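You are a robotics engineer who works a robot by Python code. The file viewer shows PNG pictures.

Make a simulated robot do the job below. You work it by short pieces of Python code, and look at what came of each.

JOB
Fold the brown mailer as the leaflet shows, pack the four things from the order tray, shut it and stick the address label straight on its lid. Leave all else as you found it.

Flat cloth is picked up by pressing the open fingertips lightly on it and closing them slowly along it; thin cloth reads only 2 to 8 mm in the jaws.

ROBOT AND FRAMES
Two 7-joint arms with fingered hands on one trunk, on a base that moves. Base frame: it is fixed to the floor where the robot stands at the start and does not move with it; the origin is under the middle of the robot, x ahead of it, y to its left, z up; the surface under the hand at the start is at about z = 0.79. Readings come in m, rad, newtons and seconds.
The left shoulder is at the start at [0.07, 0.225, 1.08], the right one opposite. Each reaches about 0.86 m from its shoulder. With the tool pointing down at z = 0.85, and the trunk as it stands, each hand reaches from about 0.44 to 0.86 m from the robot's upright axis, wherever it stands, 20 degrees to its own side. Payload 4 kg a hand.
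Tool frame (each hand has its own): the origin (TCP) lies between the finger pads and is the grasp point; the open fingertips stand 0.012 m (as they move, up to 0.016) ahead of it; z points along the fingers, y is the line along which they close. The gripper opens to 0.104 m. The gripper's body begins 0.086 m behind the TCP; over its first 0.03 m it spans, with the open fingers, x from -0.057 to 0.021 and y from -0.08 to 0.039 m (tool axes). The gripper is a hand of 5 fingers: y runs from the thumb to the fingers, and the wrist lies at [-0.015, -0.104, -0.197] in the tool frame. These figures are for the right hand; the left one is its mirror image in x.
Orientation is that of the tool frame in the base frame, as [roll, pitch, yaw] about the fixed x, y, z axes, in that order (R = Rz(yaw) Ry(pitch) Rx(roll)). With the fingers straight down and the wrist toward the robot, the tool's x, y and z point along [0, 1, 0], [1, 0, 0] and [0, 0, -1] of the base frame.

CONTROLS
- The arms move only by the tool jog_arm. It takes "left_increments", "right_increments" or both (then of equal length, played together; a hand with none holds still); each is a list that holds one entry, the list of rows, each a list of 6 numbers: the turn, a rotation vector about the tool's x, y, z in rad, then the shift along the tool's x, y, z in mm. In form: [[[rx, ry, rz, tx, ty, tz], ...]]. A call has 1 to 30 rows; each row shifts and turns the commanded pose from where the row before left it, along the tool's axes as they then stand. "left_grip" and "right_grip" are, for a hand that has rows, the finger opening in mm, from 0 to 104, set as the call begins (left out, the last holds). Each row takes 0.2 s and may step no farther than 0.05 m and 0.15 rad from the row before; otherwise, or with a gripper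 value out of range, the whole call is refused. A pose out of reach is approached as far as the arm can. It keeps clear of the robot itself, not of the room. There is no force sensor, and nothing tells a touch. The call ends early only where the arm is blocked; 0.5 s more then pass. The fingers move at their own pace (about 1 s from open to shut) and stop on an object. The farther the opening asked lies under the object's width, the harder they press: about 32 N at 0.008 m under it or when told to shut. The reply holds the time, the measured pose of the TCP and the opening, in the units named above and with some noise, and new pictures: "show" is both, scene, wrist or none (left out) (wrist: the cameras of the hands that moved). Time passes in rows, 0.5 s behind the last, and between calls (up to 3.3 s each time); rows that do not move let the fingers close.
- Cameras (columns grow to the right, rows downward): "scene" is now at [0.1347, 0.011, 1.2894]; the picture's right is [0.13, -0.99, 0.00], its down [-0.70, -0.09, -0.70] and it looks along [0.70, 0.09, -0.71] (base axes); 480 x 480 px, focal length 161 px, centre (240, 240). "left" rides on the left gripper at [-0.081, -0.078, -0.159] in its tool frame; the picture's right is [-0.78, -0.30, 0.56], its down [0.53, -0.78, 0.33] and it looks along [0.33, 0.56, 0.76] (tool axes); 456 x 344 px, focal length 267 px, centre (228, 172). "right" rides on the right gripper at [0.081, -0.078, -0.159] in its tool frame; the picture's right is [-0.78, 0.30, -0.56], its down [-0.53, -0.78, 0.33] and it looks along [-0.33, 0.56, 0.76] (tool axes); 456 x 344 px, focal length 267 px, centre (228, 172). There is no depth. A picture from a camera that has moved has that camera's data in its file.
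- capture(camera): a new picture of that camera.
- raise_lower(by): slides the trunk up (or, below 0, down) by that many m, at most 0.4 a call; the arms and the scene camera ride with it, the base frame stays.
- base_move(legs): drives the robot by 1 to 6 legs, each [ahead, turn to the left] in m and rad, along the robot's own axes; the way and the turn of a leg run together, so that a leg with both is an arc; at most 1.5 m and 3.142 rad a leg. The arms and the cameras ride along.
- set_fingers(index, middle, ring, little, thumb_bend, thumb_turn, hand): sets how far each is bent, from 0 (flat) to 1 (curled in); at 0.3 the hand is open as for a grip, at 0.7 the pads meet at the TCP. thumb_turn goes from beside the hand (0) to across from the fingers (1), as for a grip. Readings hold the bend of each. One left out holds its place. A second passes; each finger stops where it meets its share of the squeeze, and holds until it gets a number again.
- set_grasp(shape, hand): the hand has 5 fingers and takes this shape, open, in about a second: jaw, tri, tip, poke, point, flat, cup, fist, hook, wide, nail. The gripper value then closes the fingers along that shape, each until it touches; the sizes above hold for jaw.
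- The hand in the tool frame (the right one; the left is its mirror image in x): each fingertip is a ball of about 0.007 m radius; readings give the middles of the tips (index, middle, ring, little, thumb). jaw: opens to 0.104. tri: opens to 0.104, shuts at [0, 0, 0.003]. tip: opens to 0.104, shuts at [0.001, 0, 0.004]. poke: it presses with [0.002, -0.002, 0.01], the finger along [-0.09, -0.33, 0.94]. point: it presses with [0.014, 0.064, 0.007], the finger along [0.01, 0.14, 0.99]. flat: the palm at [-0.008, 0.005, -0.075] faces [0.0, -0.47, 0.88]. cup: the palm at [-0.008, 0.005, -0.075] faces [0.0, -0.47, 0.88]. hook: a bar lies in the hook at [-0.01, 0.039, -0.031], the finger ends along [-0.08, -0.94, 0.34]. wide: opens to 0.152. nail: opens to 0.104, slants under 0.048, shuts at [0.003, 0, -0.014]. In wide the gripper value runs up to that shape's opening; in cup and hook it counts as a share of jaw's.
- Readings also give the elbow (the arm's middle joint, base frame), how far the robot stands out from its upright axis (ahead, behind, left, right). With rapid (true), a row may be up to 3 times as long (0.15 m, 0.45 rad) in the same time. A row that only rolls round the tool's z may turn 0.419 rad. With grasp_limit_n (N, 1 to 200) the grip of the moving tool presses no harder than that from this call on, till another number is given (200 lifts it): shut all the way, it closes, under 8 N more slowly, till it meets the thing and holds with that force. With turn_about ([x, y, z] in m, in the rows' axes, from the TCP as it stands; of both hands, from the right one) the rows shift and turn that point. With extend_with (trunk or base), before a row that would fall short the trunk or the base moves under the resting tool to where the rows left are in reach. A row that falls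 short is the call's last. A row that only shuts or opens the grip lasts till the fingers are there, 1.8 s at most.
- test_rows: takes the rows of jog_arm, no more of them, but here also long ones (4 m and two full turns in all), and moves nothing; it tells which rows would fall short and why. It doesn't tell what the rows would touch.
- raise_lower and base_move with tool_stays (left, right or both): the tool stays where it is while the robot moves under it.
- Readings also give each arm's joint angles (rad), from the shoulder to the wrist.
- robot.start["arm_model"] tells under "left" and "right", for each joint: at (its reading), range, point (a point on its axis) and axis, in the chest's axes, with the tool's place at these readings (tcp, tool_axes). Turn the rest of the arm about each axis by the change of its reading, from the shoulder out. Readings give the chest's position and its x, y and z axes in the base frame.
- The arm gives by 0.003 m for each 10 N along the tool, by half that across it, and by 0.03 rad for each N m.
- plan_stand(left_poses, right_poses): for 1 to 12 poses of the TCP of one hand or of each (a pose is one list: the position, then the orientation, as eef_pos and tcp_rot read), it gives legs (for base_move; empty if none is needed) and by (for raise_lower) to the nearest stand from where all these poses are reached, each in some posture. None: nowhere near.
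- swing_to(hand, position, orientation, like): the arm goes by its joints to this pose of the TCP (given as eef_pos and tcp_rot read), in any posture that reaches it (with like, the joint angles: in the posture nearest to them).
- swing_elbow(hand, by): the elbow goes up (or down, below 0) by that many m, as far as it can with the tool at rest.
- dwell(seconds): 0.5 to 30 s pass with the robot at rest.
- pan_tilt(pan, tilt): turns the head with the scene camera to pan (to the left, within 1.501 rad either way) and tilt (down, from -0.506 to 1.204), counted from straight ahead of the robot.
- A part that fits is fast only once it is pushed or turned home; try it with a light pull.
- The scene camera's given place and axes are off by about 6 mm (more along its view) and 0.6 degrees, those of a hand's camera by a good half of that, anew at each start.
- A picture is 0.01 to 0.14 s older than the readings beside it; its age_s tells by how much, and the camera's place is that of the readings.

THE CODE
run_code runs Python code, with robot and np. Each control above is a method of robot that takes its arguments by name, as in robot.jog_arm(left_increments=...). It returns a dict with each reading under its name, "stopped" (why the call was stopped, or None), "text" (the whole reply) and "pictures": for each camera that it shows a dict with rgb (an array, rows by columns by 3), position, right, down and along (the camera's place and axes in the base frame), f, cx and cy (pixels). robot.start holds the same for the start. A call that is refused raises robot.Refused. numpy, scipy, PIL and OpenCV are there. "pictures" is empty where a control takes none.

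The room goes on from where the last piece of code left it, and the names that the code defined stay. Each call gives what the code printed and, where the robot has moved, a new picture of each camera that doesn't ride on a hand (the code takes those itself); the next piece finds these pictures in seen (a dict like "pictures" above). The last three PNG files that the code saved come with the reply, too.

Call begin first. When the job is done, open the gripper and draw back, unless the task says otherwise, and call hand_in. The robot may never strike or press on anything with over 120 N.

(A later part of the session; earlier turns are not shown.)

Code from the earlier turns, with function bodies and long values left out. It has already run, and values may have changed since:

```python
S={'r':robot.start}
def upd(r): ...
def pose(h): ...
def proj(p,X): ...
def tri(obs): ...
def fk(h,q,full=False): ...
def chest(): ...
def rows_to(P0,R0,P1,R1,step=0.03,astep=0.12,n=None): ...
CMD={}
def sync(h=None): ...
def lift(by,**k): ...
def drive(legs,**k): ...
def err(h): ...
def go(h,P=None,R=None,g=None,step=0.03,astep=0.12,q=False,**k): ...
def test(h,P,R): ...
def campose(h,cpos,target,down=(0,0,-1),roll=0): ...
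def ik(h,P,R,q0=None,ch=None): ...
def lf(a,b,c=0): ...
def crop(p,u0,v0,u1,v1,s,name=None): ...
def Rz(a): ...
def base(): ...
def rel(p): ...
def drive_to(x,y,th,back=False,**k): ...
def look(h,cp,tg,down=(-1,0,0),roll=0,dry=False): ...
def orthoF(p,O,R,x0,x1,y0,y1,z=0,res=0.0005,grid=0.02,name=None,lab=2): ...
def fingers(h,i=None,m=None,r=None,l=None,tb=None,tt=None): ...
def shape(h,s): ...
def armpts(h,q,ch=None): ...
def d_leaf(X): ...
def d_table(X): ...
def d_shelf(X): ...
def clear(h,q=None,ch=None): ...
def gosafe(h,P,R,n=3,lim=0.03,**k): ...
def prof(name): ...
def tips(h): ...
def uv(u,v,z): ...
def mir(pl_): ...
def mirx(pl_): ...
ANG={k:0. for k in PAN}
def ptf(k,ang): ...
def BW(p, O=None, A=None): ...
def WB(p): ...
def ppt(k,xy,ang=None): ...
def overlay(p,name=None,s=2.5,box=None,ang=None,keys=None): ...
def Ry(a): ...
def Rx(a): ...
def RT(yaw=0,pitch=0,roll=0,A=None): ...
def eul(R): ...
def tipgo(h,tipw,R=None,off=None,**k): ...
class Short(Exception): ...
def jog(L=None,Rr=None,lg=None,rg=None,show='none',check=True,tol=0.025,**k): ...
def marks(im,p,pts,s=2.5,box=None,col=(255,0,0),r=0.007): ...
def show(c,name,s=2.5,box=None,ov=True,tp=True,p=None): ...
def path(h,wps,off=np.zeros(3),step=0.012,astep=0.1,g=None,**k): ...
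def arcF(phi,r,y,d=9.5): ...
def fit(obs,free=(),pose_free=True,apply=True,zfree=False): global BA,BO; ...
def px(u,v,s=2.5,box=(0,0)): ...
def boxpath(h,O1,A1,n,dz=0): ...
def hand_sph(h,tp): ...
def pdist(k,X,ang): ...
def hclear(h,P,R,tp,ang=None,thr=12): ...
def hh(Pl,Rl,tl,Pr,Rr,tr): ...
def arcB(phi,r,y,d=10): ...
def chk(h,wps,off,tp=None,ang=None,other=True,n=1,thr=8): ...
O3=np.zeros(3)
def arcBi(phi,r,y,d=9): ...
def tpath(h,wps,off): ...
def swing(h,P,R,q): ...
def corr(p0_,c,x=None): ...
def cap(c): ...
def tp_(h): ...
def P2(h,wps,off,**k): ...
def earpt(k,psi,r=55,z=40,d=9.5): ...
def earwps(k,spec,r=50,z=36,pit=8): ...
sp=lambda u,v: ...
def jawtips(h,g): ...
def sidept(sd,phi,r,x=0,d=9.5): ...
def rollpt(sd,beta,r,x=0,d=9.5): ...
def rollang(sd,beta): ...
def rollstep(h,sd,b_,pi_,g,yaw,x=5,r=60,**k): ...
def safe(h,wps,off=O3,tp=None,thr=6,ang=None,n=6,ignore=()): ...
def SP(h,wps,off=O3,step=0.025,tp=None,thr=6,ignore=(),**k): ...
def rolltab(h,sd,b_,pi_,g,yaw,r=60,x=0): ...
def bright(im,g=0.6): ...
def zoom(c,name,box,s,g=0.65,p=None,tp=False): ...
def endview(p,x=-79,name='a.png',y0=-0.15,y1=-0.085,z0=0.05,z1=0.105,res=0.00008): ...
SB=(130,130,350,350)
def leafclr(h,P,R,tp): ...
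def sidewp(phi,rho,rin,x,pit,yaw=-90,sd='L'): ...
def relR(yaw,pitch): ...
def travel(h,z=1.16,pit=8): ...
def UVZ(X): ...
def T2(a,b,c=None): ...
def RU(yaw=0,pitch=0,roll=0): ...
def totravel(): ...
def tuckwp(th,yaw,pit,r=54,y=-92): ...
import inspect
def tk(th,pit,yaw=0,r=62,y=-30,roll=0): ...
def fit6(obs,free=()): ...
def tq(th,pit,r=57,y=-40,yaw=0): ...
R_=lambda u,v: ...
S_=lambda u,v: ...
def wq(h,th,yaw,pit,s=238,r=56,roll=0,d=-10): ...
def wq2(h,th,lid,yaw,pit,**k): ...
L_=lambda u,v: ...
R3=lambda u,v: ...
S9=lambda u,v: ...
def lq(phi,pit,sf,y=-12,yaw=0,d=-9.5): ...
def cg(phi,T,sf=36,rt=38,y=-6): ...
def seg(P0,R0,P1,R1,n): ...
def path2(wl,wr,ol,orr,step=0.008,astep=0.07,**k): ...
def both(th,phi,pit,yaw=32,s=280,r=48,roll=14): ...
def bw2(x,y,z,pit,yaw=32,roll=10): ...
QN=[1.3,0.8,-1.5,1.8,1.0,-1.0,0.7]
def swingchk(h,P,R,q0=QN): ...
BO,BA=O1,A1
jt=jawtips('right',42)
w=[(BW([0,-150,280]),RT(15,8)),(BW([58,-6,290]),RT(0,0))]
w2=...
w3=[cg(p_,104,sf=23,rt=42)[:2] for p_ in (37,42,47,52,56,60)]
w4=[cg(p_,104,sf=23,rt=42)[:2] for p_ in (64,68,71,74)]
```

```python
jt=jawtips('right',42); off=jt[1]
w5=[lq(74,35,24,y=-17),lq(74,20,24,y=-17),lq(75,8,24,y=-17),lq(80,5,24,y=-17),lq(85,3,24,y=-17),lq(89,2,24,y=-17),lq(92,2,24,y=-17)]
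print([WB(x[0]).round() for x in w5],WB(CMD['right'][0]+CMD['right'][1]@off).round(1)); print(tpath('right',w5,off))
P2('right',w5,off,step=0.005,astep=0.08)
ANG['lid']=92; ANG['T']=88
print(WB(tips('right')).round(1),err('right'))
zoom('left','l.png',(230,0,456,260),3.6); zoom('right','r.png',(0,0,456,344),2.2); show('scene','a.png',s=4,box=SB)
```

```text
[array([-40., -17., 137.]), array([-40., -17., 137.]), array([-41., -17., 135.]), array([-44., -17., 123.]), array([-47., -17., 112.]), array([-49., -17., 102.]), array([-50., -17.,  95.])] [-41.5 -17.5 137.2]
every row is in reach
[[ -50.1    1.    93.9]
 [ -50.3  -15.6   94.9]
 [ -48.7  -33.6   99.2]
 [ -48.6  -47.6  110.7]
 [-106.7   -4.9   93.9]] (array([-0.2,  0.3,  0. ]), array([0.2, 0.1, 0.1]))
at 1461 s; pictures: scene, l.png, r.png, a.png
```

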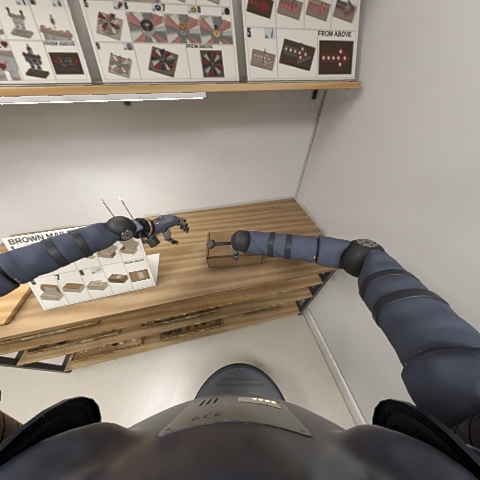

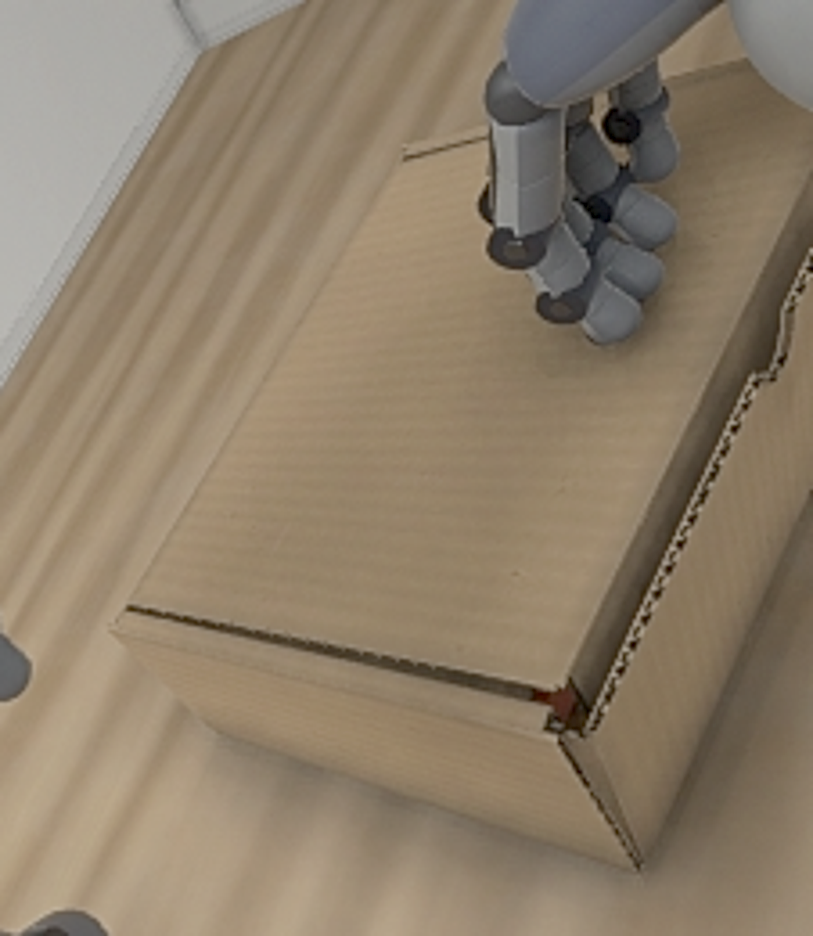

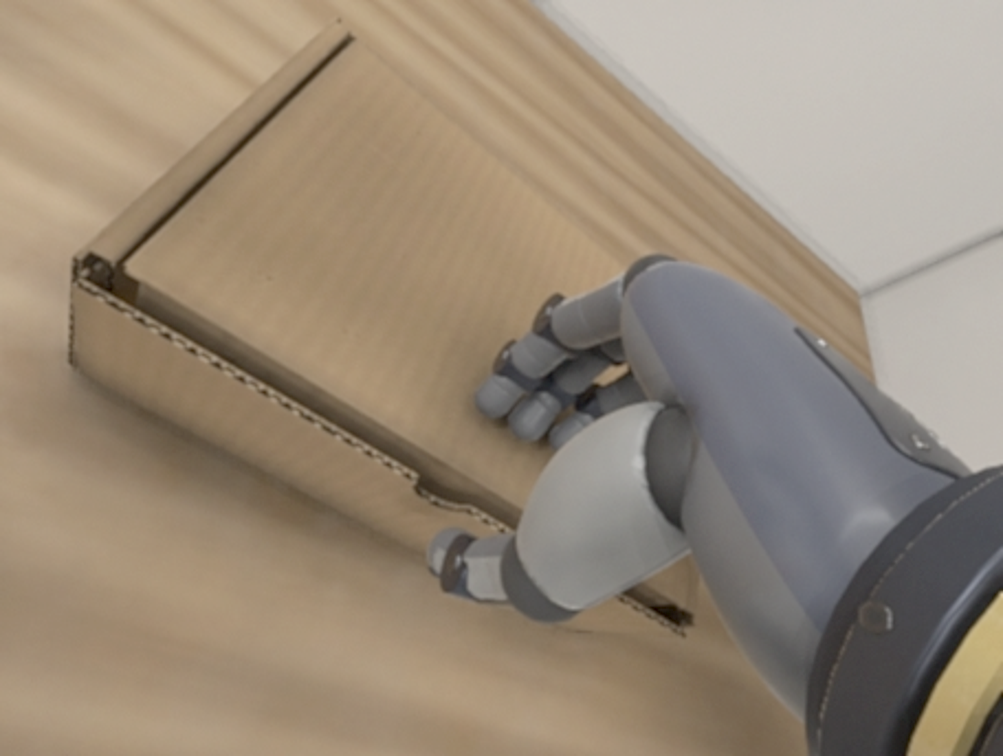

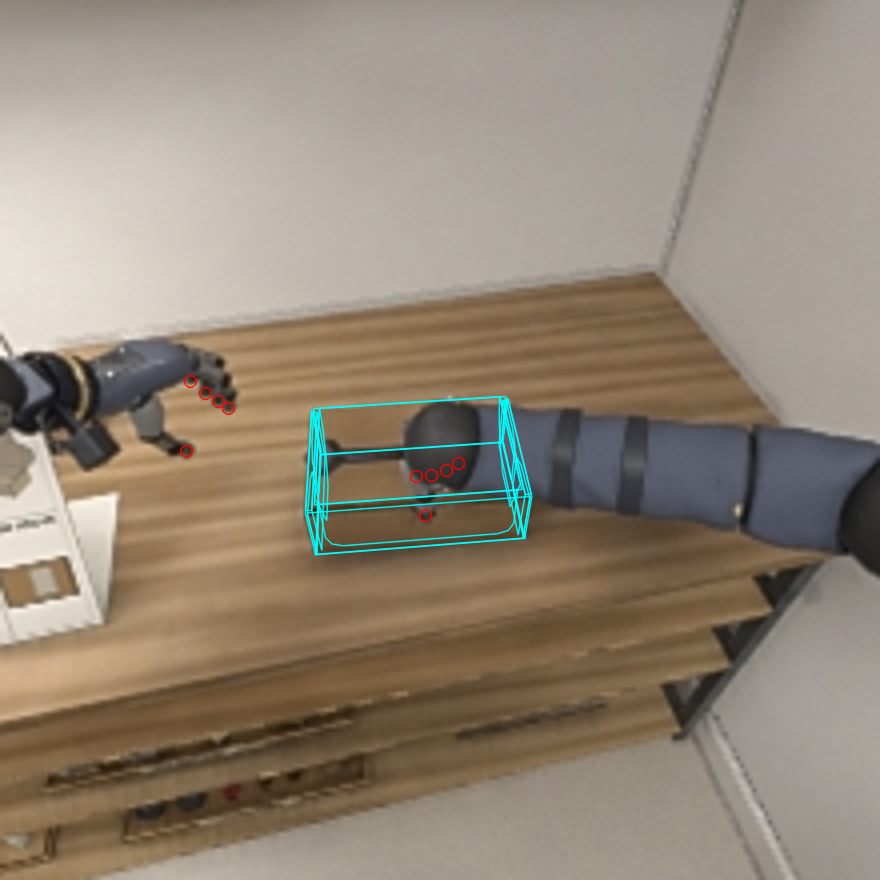

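```python
for i in range(3):
    go('right',CMD['right'][0]-[0,0,0.003],step=0.003,q=True); print(WB(tips('right'))[:3,2].round(1),err('right')[0])
    if err('right')[0][2]>2.5: break
upd(robot.dwell(seconds=2))
zoom('left','l0.png',(230,0,456,260),3.6)
P=CMD['right'][0]
P2('right',[(P+[0,0,0.012],None)],O3,step=0.002)
P2('right',[(P+[0,0,0.07],None)],O3,step=0.008)
upd(robot.dwell(seconds=1))
zoom('left','l.png',(230,0,456,260),3.6); zoom('right','r.png',(0,0,456,344),2.2)
```

```text
[90.2 91.2 95.5] [-0.1 -0.9 -0.7]
[86.8 87.8 92.1] [-0.4  0.6 -1.1]
[86.9 88.  92.3] [0.3 0.1 1.9]
at 1470 s; pictures: scene, l0.png, l.png, r.png
```

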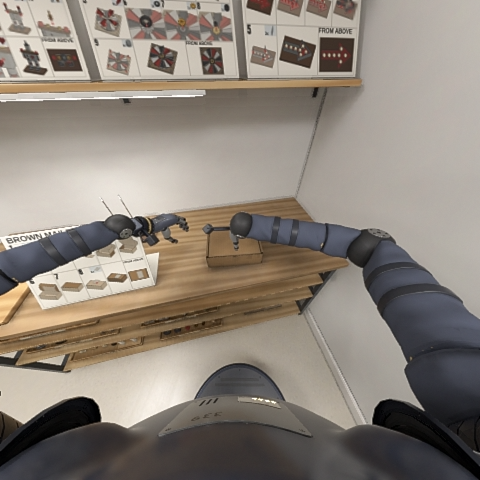

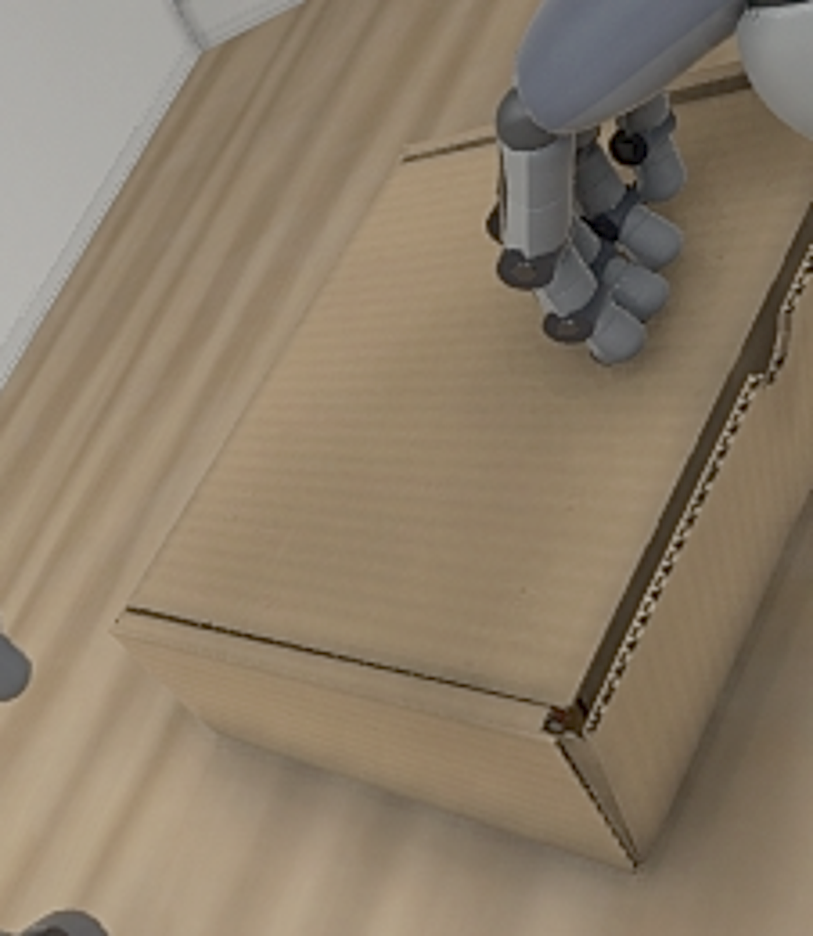

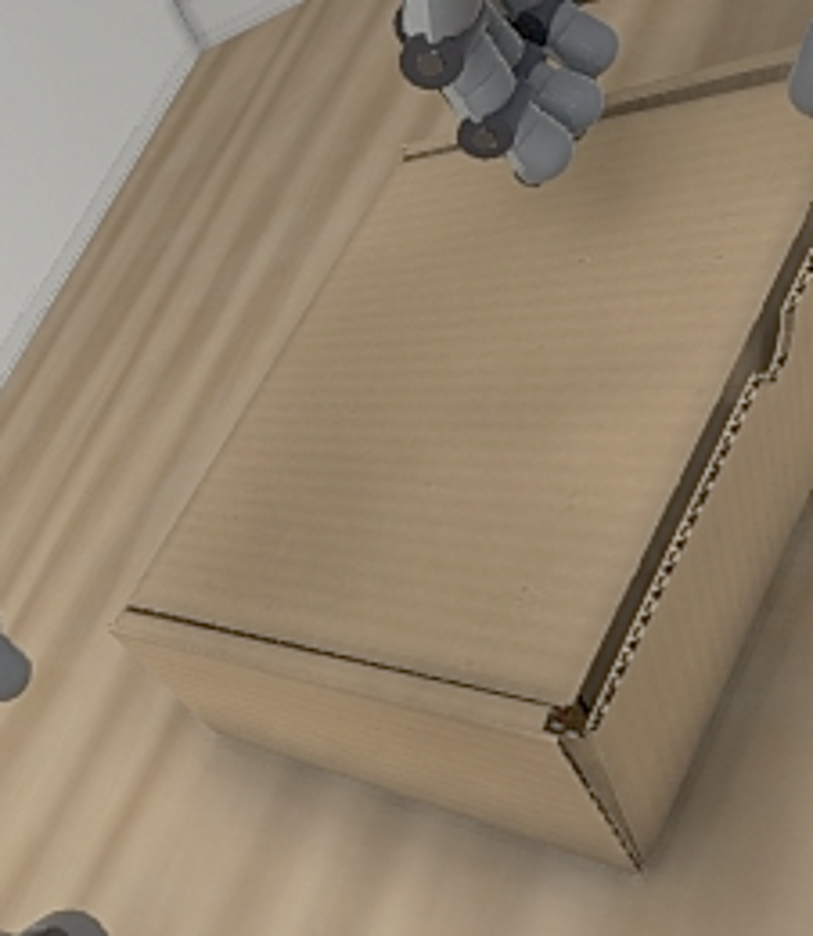

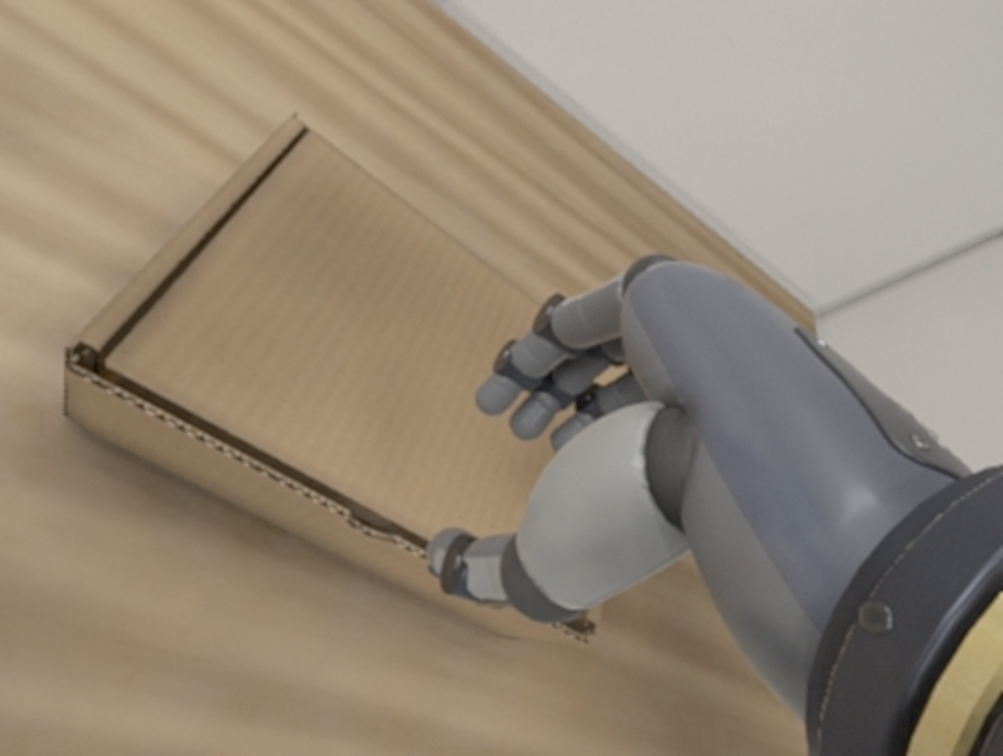

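```python
ANG['lid']=95; ANG['F']=86
Rp=RT(0,29); Pp=BW([-72.5,-30,76])-Rp@np.array([0,0,0.004])
print(hclear('right',Pp,Rp,jawtips('right',54),None,10))
P2('right',[(Pp+Rz(BA)@np.array([-0.008,0,0.05]),Rp)],O3,step=0.015,g=54)
P2('right',[(Pp,Rp)],O3,step=0.006)
print(WB(tips('right')).round(1),err('right'))
go('right',g=28,grasp_limit_n=9); upd(robot.dwell(seconds=1.5))
print(WB(tips('right')).round(1),err('right'))
zoom('left','l0.png',(230,0,456,260),3.6)
go('right',g=56,q=True); upd(robot.dwell(seconds=0.6))
P2('right',[(Pp+Rz(BA)@np.array([-0.008,0,0.06]),Rp)],O3,step=0.008)
zoom('left','l.png',(230,0,456,260),3.6); zoom('right','r.png',(0,0,456,344),2.2)
```

```text
{'F': (7, 'thumb'), 'lid': (4, 'mid')}
[[ -43.2  -25.3   89.5]
 [ -42.7  -42.4   90.8]
 [ -42.5  -58.6   93.7]
 [ -47.8  -73.2  104.9]
 [-103.   -32.    57.9]] (array([ 1.1, -0.8, -2.2]), array([0.1, 0.3, 0.3]))
right at [ 0.6829 -0.4838  0.8716] err [ 0.3 -0.1 -0.9] [0.2 0.2 0.2] w 0.0316
[[-56.8 -24.5  85.9]
 [-56.  -41.7  87.6]
 [-60.8 -58.2  87.6]
 [-66.2 -72.7  98.9]
 [-91.9 -30.5  66.9]] (array([-1. , -0.5,  0.5]), array([0.2, 0.2, 0.2]))
at 1479 s; pictures: scene, l0.png, l.png, r.png
```

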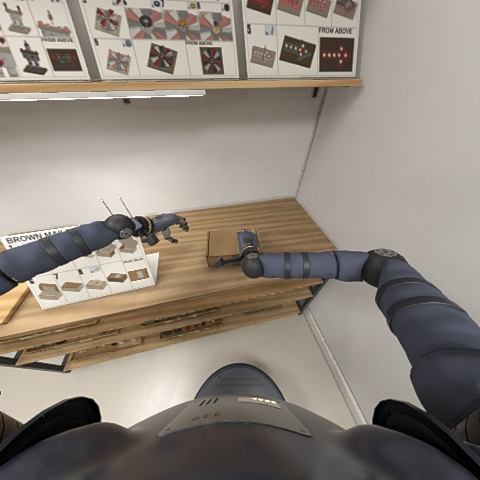

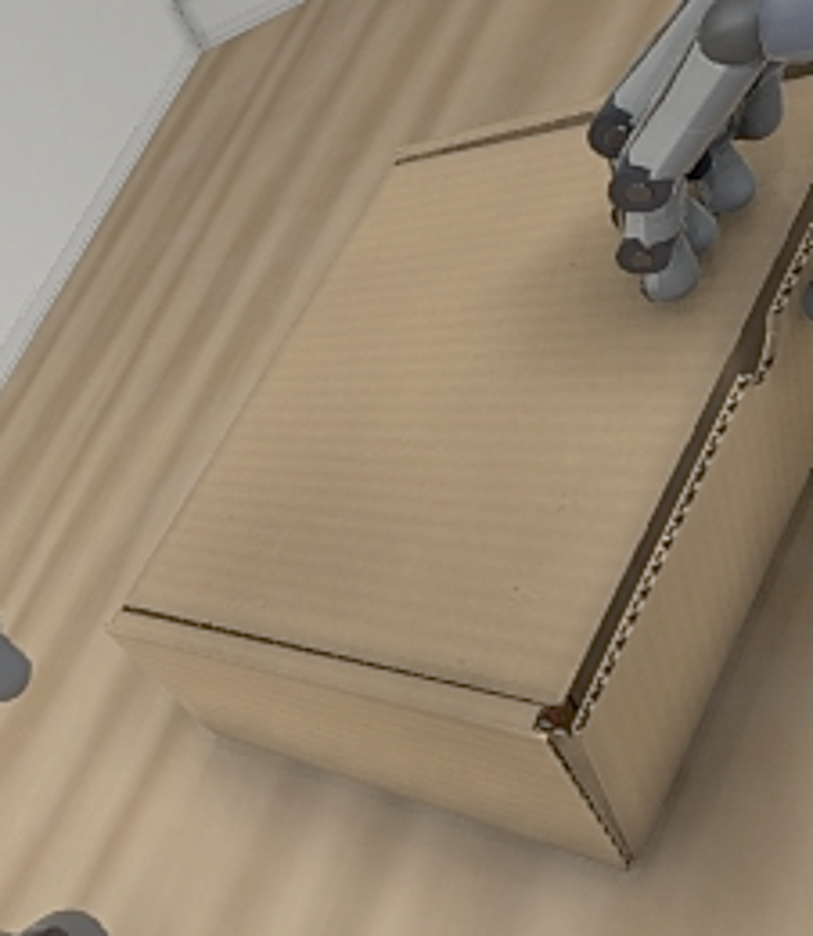

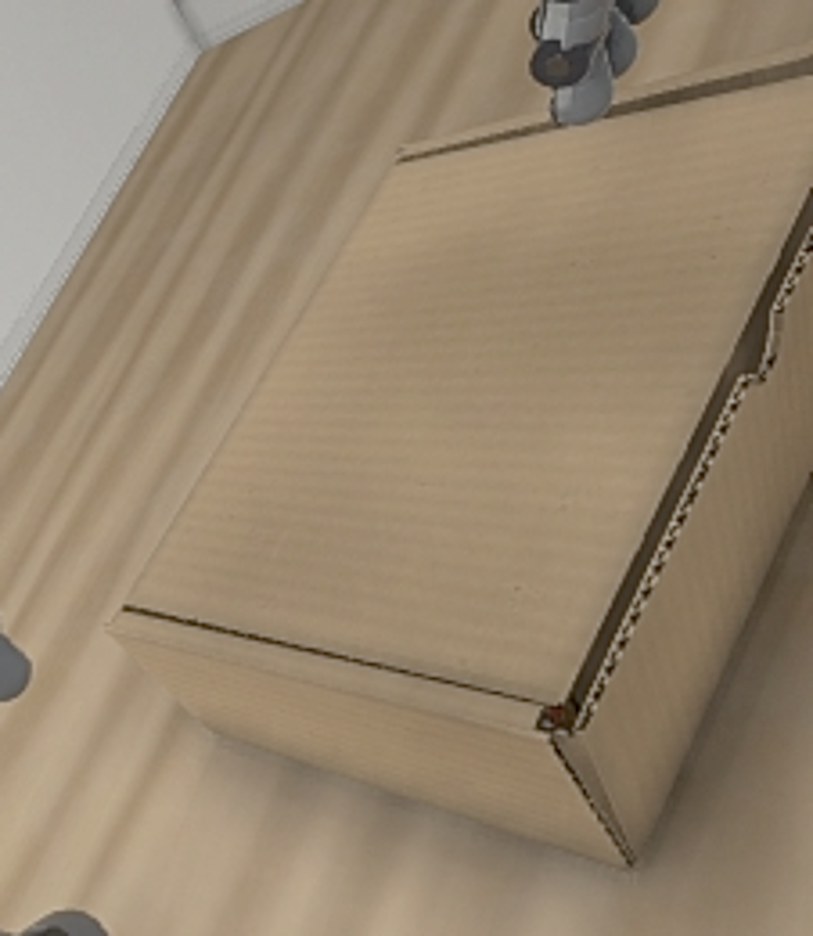

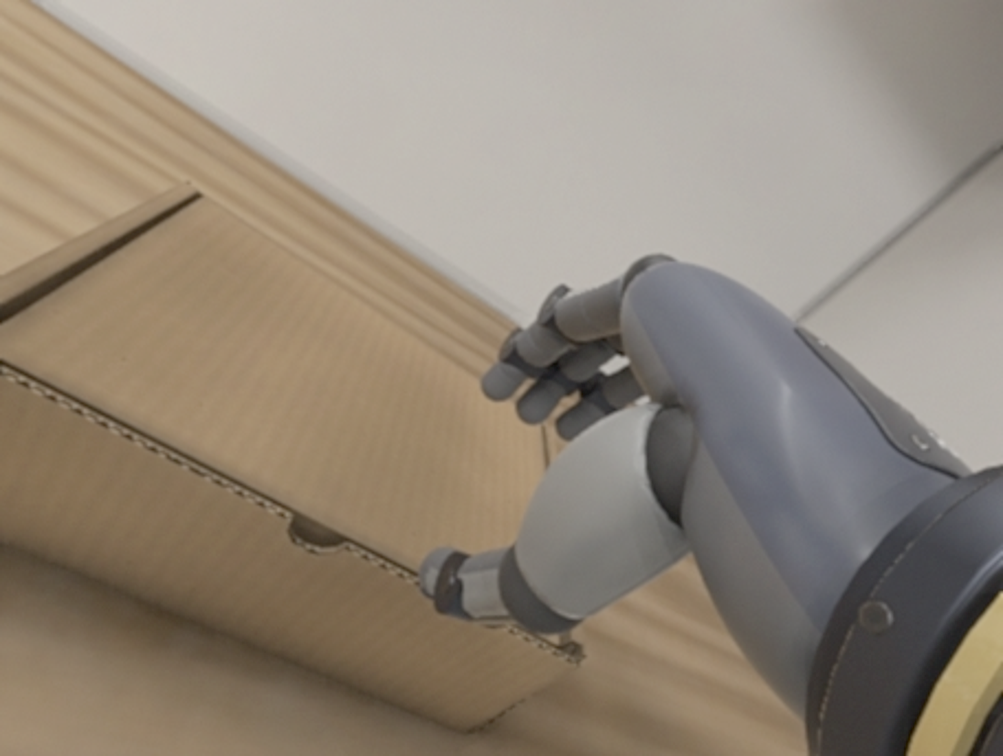

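```python
BO=BO+Rz(BA)@np.array([0.002,0,0])
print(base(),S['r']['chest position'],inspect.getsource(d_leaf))
wr=[(BW([-130,-60,190]),RT(10,10)),(rel([0.50,-0.12,0.98]),relR(35,0))]
wl=[(BW([-110,200,210]),RT(-40,8)),(rel([0.50,0.20,0.98]),relR(-45,0))]
chk('right',wr,O3); chk('left',wl,O3)
SP('left',wl,g=40); SP('right',wr,g=40)
print(clear('left'),clear('right'),S['r']['stands out'])
show('left','l.png',s=2.2); show('right','r.png',s=2.2); show('scene','a.png',s=4,box=SB)
```

```text
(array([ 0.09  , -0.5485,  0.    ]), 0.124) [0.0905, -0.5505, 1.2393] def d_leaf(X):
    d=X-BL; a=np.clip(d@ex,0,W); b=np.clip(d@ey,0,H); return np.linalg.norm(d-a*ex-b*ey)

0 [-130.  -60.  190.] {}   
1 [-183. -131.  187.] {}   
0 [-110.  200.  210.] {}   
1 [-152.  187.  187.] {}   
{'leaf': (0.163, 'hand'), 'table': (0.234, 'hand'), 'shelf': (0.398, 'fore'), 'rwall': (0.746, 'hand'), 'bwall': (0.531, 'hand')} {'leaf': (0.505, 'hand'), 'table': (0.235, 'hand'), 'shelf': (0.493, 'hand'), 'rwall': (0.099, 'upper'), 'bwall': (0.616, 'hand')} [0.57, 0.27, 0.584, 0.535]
at 1483 s; pictures: scene, l.png, r.png, a.png
```

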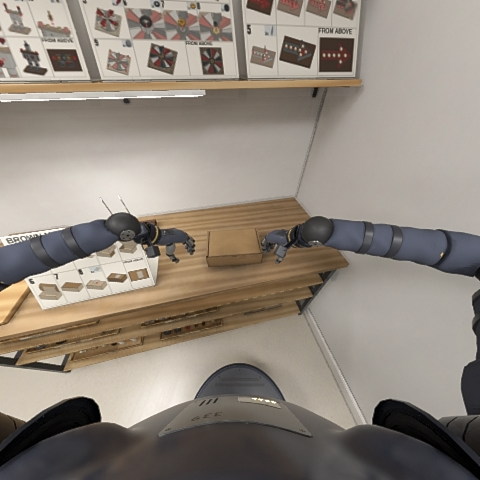

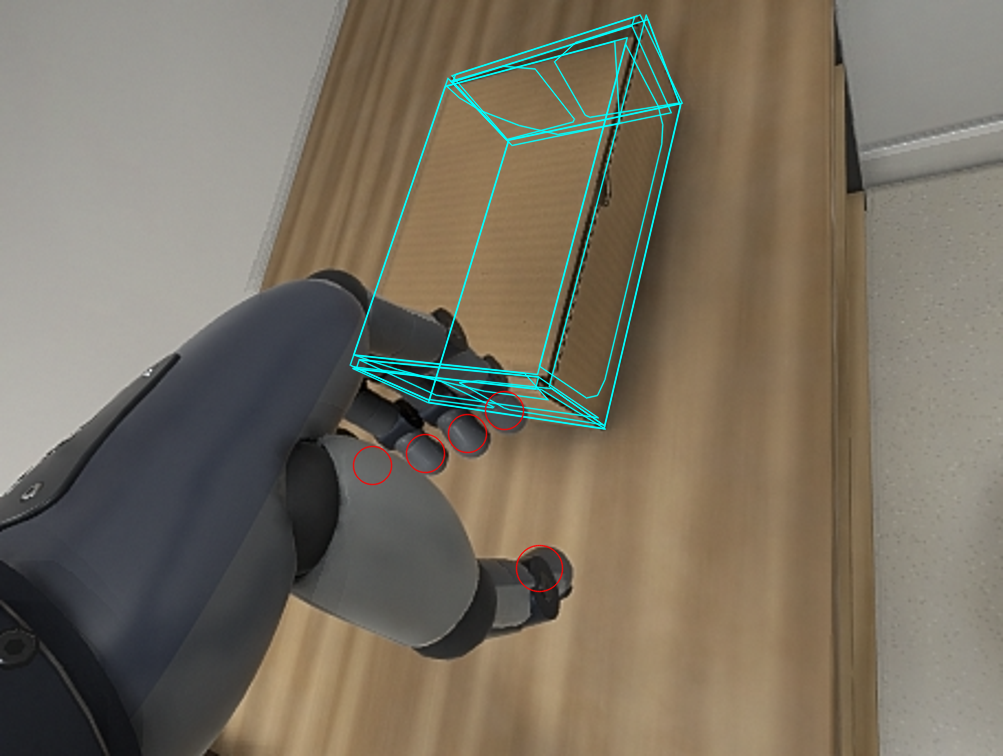

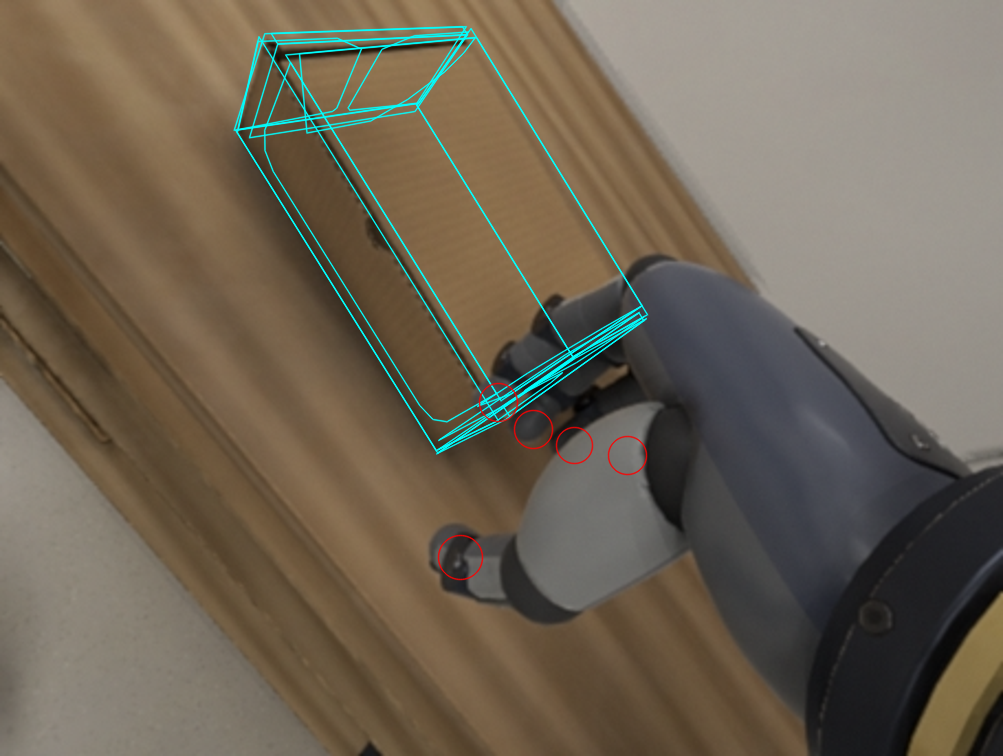

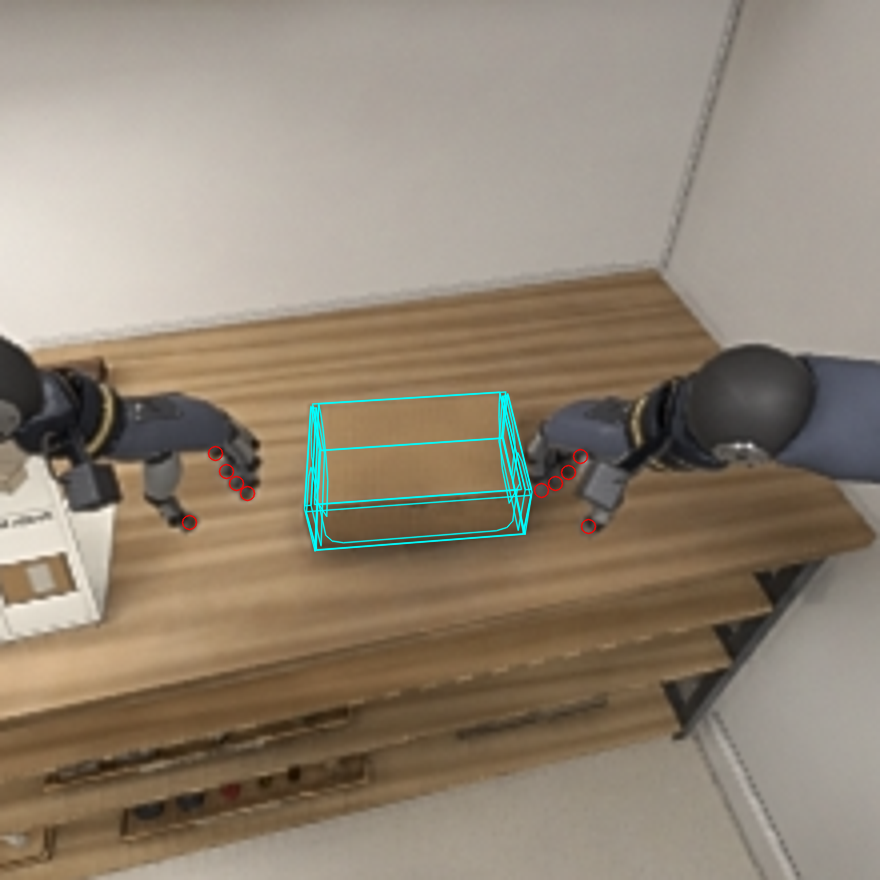

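```python
lift(1.41-S['r']['chest position'][2])
print(pose('left')[0],pose('right')[0])
X=uv(-0.09,0.36,0) if len(inspect.signature(uv).parameters)>2 else uv(-0.09,0.36)
print(X)
drive_to(X[0],X[1],np.radians(20.4))
print(S['r']['chest position'],clear('left'),clear('right'))
show('scene','a.png',s=4,box=SB,ov=False); show('left','l.png',s=2.2,ov=False); show('right','r.png',s=2.2,ov=False)
```

```text
[ 0.5609 -0.2869  1.1499] [ 0.6028 -0.6046  1.1502]
[-0.2098  0.3061  0.    ]
base [-0.1805, 0.3112, 0.307]
[-0.1806, 0.3123, 1.4065] {'leaf': (0.435, 'hand'), 'table': (0.404, 'hand'), 'shelf': (0.318, 'hand'), 'rwall': (1.737, 'cam'), 'bwall': (0.512, 'hand')} {'leaf': (0.194, 'hand'), 'table': (0.403, 'hand'), 'shelf': (0.337, 'hand'), 'rwall': (1.043, 'upper'), 'bwall': (0.531, 'hand')}
at 1499 s; pictures: scene, a.png, l.png, r.png
```

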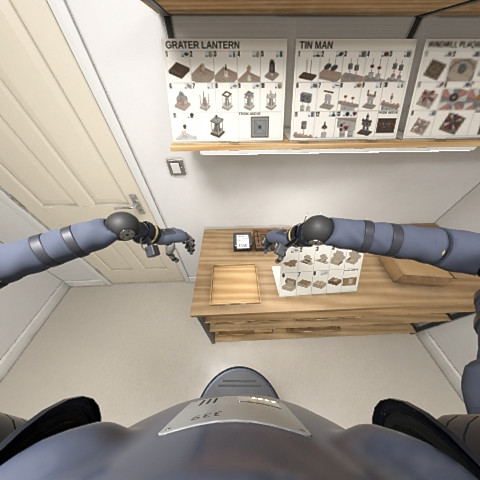

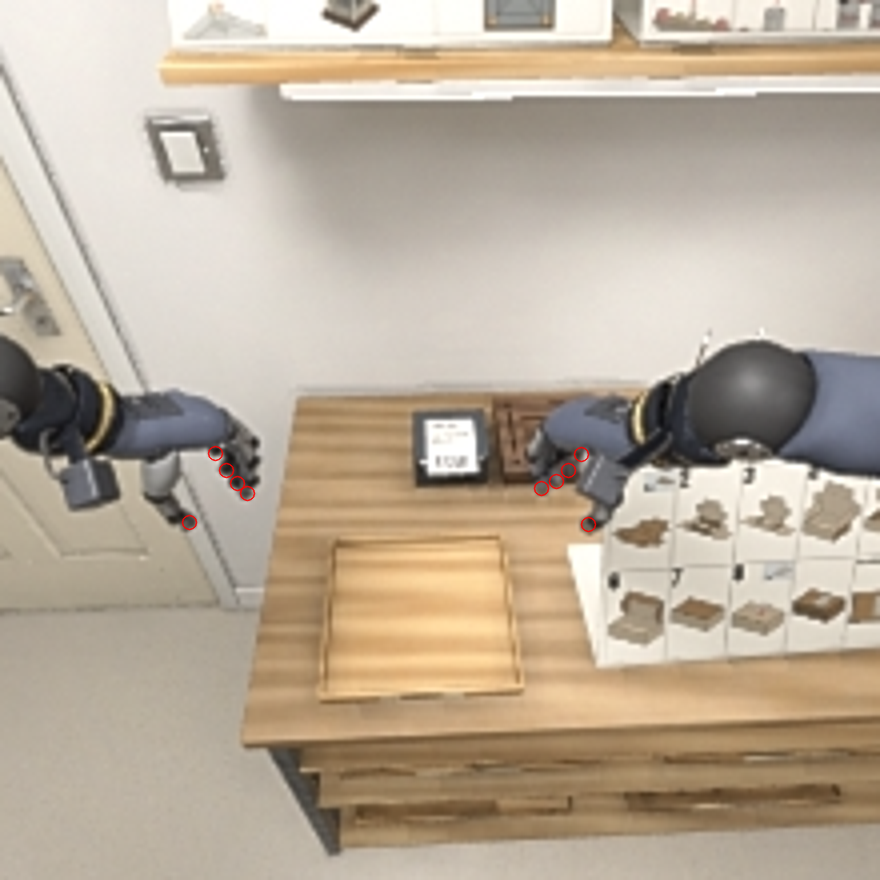

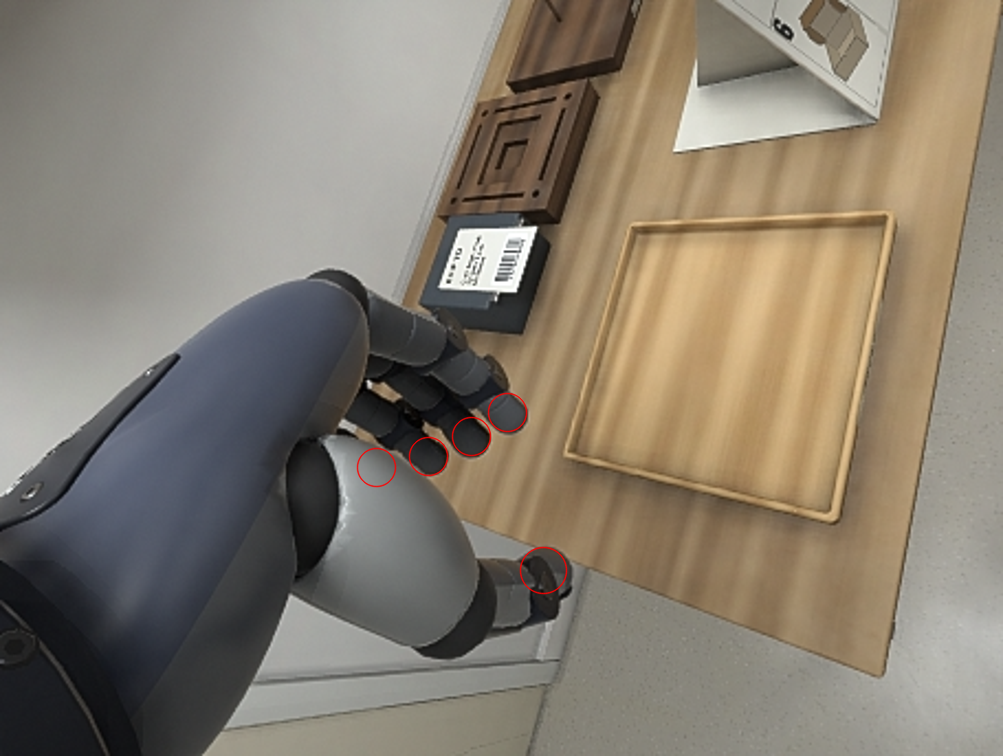

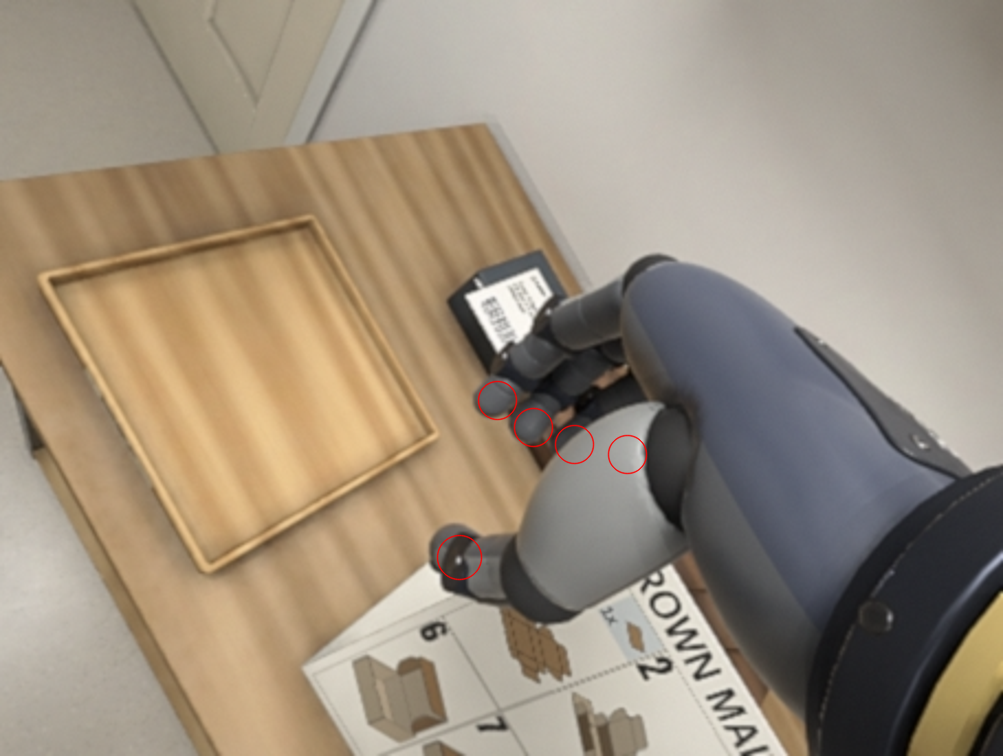

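```python
c,C=chest()
for dz in (0,-0.1,-0.17):
    ch=(c+[0,0,dz],C)
    for pit in (50,60,70):
        q,a,b=ik('left',uv(0.722,0.296,0.865),RU(0,pit),QN,ch); print(dz,pit,q.round(2),round(a,4),round(b,3),{k:v[0] for k,v in clear('left',q,ch).items() if k in('leaf','table')})
    print('right',clear('right',None,ch)['leaf'])
lift(-0.15)
print(clear('right'),clear('left'))
w=[(uv(0.56,0.48,0.98),RU(-35,25)),(uv(0.68,0.45,0.90),RU(-35,35))]
print(tpath('left',w,O3))
SP('left',w)
pA=cap('left'); show('left','l.png',s=2.2,ov=False,p=pA)
```

```text
0 50 [ 0.83 -0.25 -1.54  0.13 -1.1  -0.61  2.53] 0.0795 0.18 {'leaf': 0.104, 'table': 0.14}
0 60 [ 0.79 -0.25 -1.37  0.13 -1.4  -0.71  2.62] 0.0883 0.248 {'leaf': 0.11, 'table': 0.141}
0 70 [ 0.77 -0.24 -1.47  0.13 -1.41 -0.81  2.68] 0.0986 0.326 {'leaf': 0.116, 'table': 0.135}
right (0.194, 'hand')
-0.1 50 [ 0.93 -0.29 -1.73  0.13 -0.83 -0.68  2.45] 0.029 0.074 {'leaf': 0.075, 'table': 0.099}
-0.1 60 [ 0.88 -0.28 -1.62  0.13 -1.1  -0.79  2.56] 0.0397 0.124 {'leaf': 0.081, 'table': 0.086}
-0.1 70 [ 0.85 -0.27 -1.53  0.13 -1.31 -0.9   2.64] 0.052 0.19 {'leaf': 0.088, 'table': 0.071}
right (0.138, 'hand')
-0.17 50 [ 1.07 -0.29 -2.23  0.25 -0.21 -0.8   2.37] 0.0001 0.0 {'leaf': 0.065, 'table': 0.077}
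-0.17 60 [ 0.96 -0.31 -1.8   0.13 -0.86 -0.85  2.51] 0.0109 0.036 {'leaf': 0.071, 'table': 0.051}
-0.17 70 [ 0.92 -0.3  -1.71  0.13 -1.1  -0.96  2.6 ] 0.0243 0.094 {'leaf': 0.078, 'table': 0.032}
right (0.109, 'hand')
{'leaf': (0.117, 'hand'), 'table': (0.255, 'hand'), 'shelf': (0.41, 'hand'), 'rwall': (1.044, 'upper'), 'bwall': (0.531, 'hand')} {'leaf': (0.404, 'hand'), 'table': (0.256, 'hand'), 'shelf': (0.383, 'fore'), 'rwall': (1.738, 'cam'), 'bwall': (0.512, 'hand')}
every row is in reach
at 1504 s; pictures: scene, l.png
```

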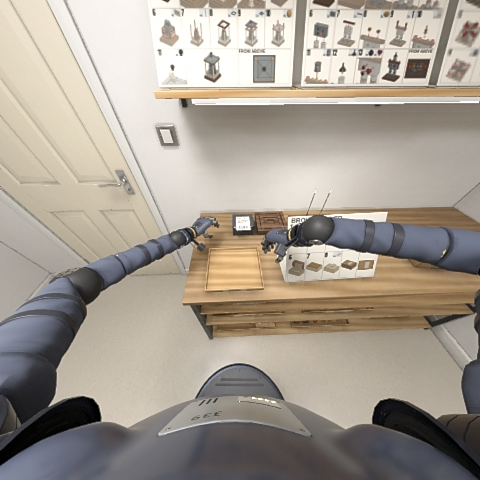

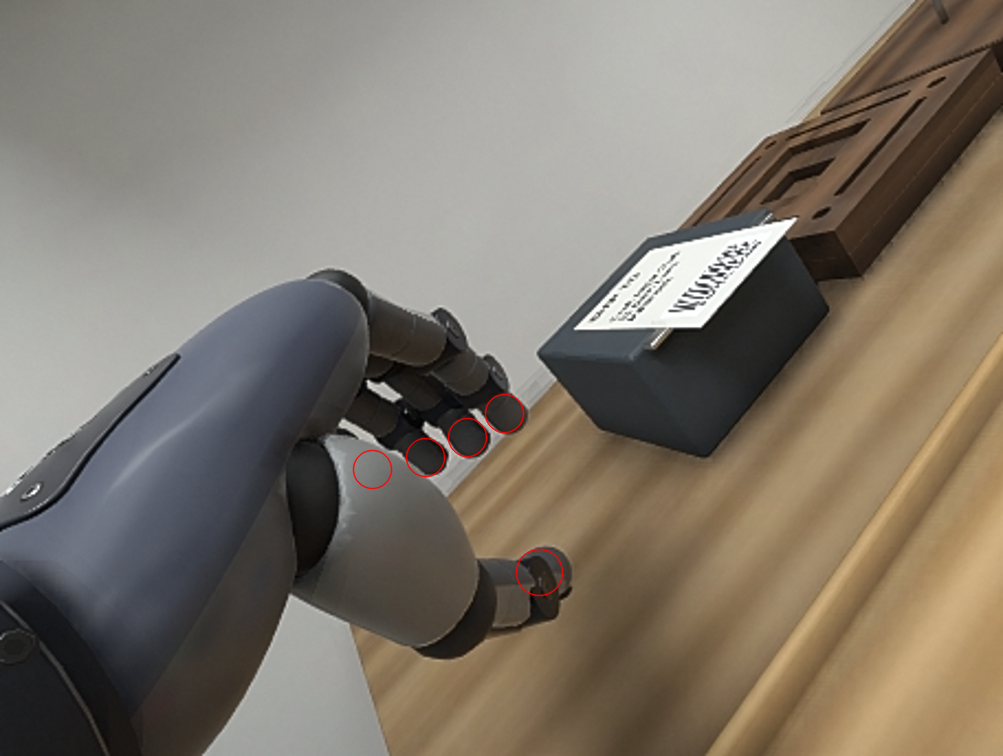

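```python
w=[(uv(0.66,0.42,0.97),RU(-25,15))]
print(tpath('left',w,O3)); SP('left',w); pB=cap('left')
w=[(uv(0.65,0.36,0.90),RU(-15,40))]
print(tpath('left',w,O3)); SP('left',w); pC=cap('left')
def around(p,X,half,s,name,g=0.6):
    u0,v0=proj(p,np.atleast_2d(X))[0]; b=(int(max(0,u0-half)),int(max(0,v0-half*0.8)),int(min(456,u0+half)),int(min(344,v0+half*0.8))); zoom('left',name,b,s,g,p=p); print(name,b); return b
Xc=uv(0.76,0.296,0.85)
bA=around(pA,Xc,85,6,'a.png'); bB=around(pB,Xc,85,6,'b.png'); bC=around(pC,Xc,85,6,'c.png')
```

```text
every row is in reach
every row is in reach
a.png (232, 68, 402, 204)
b.png (228, 76, 398, 212)
c.png (207, 110, 377, 246)
at 1507 s; pictures: scene, a.png, b.png, c.png
```

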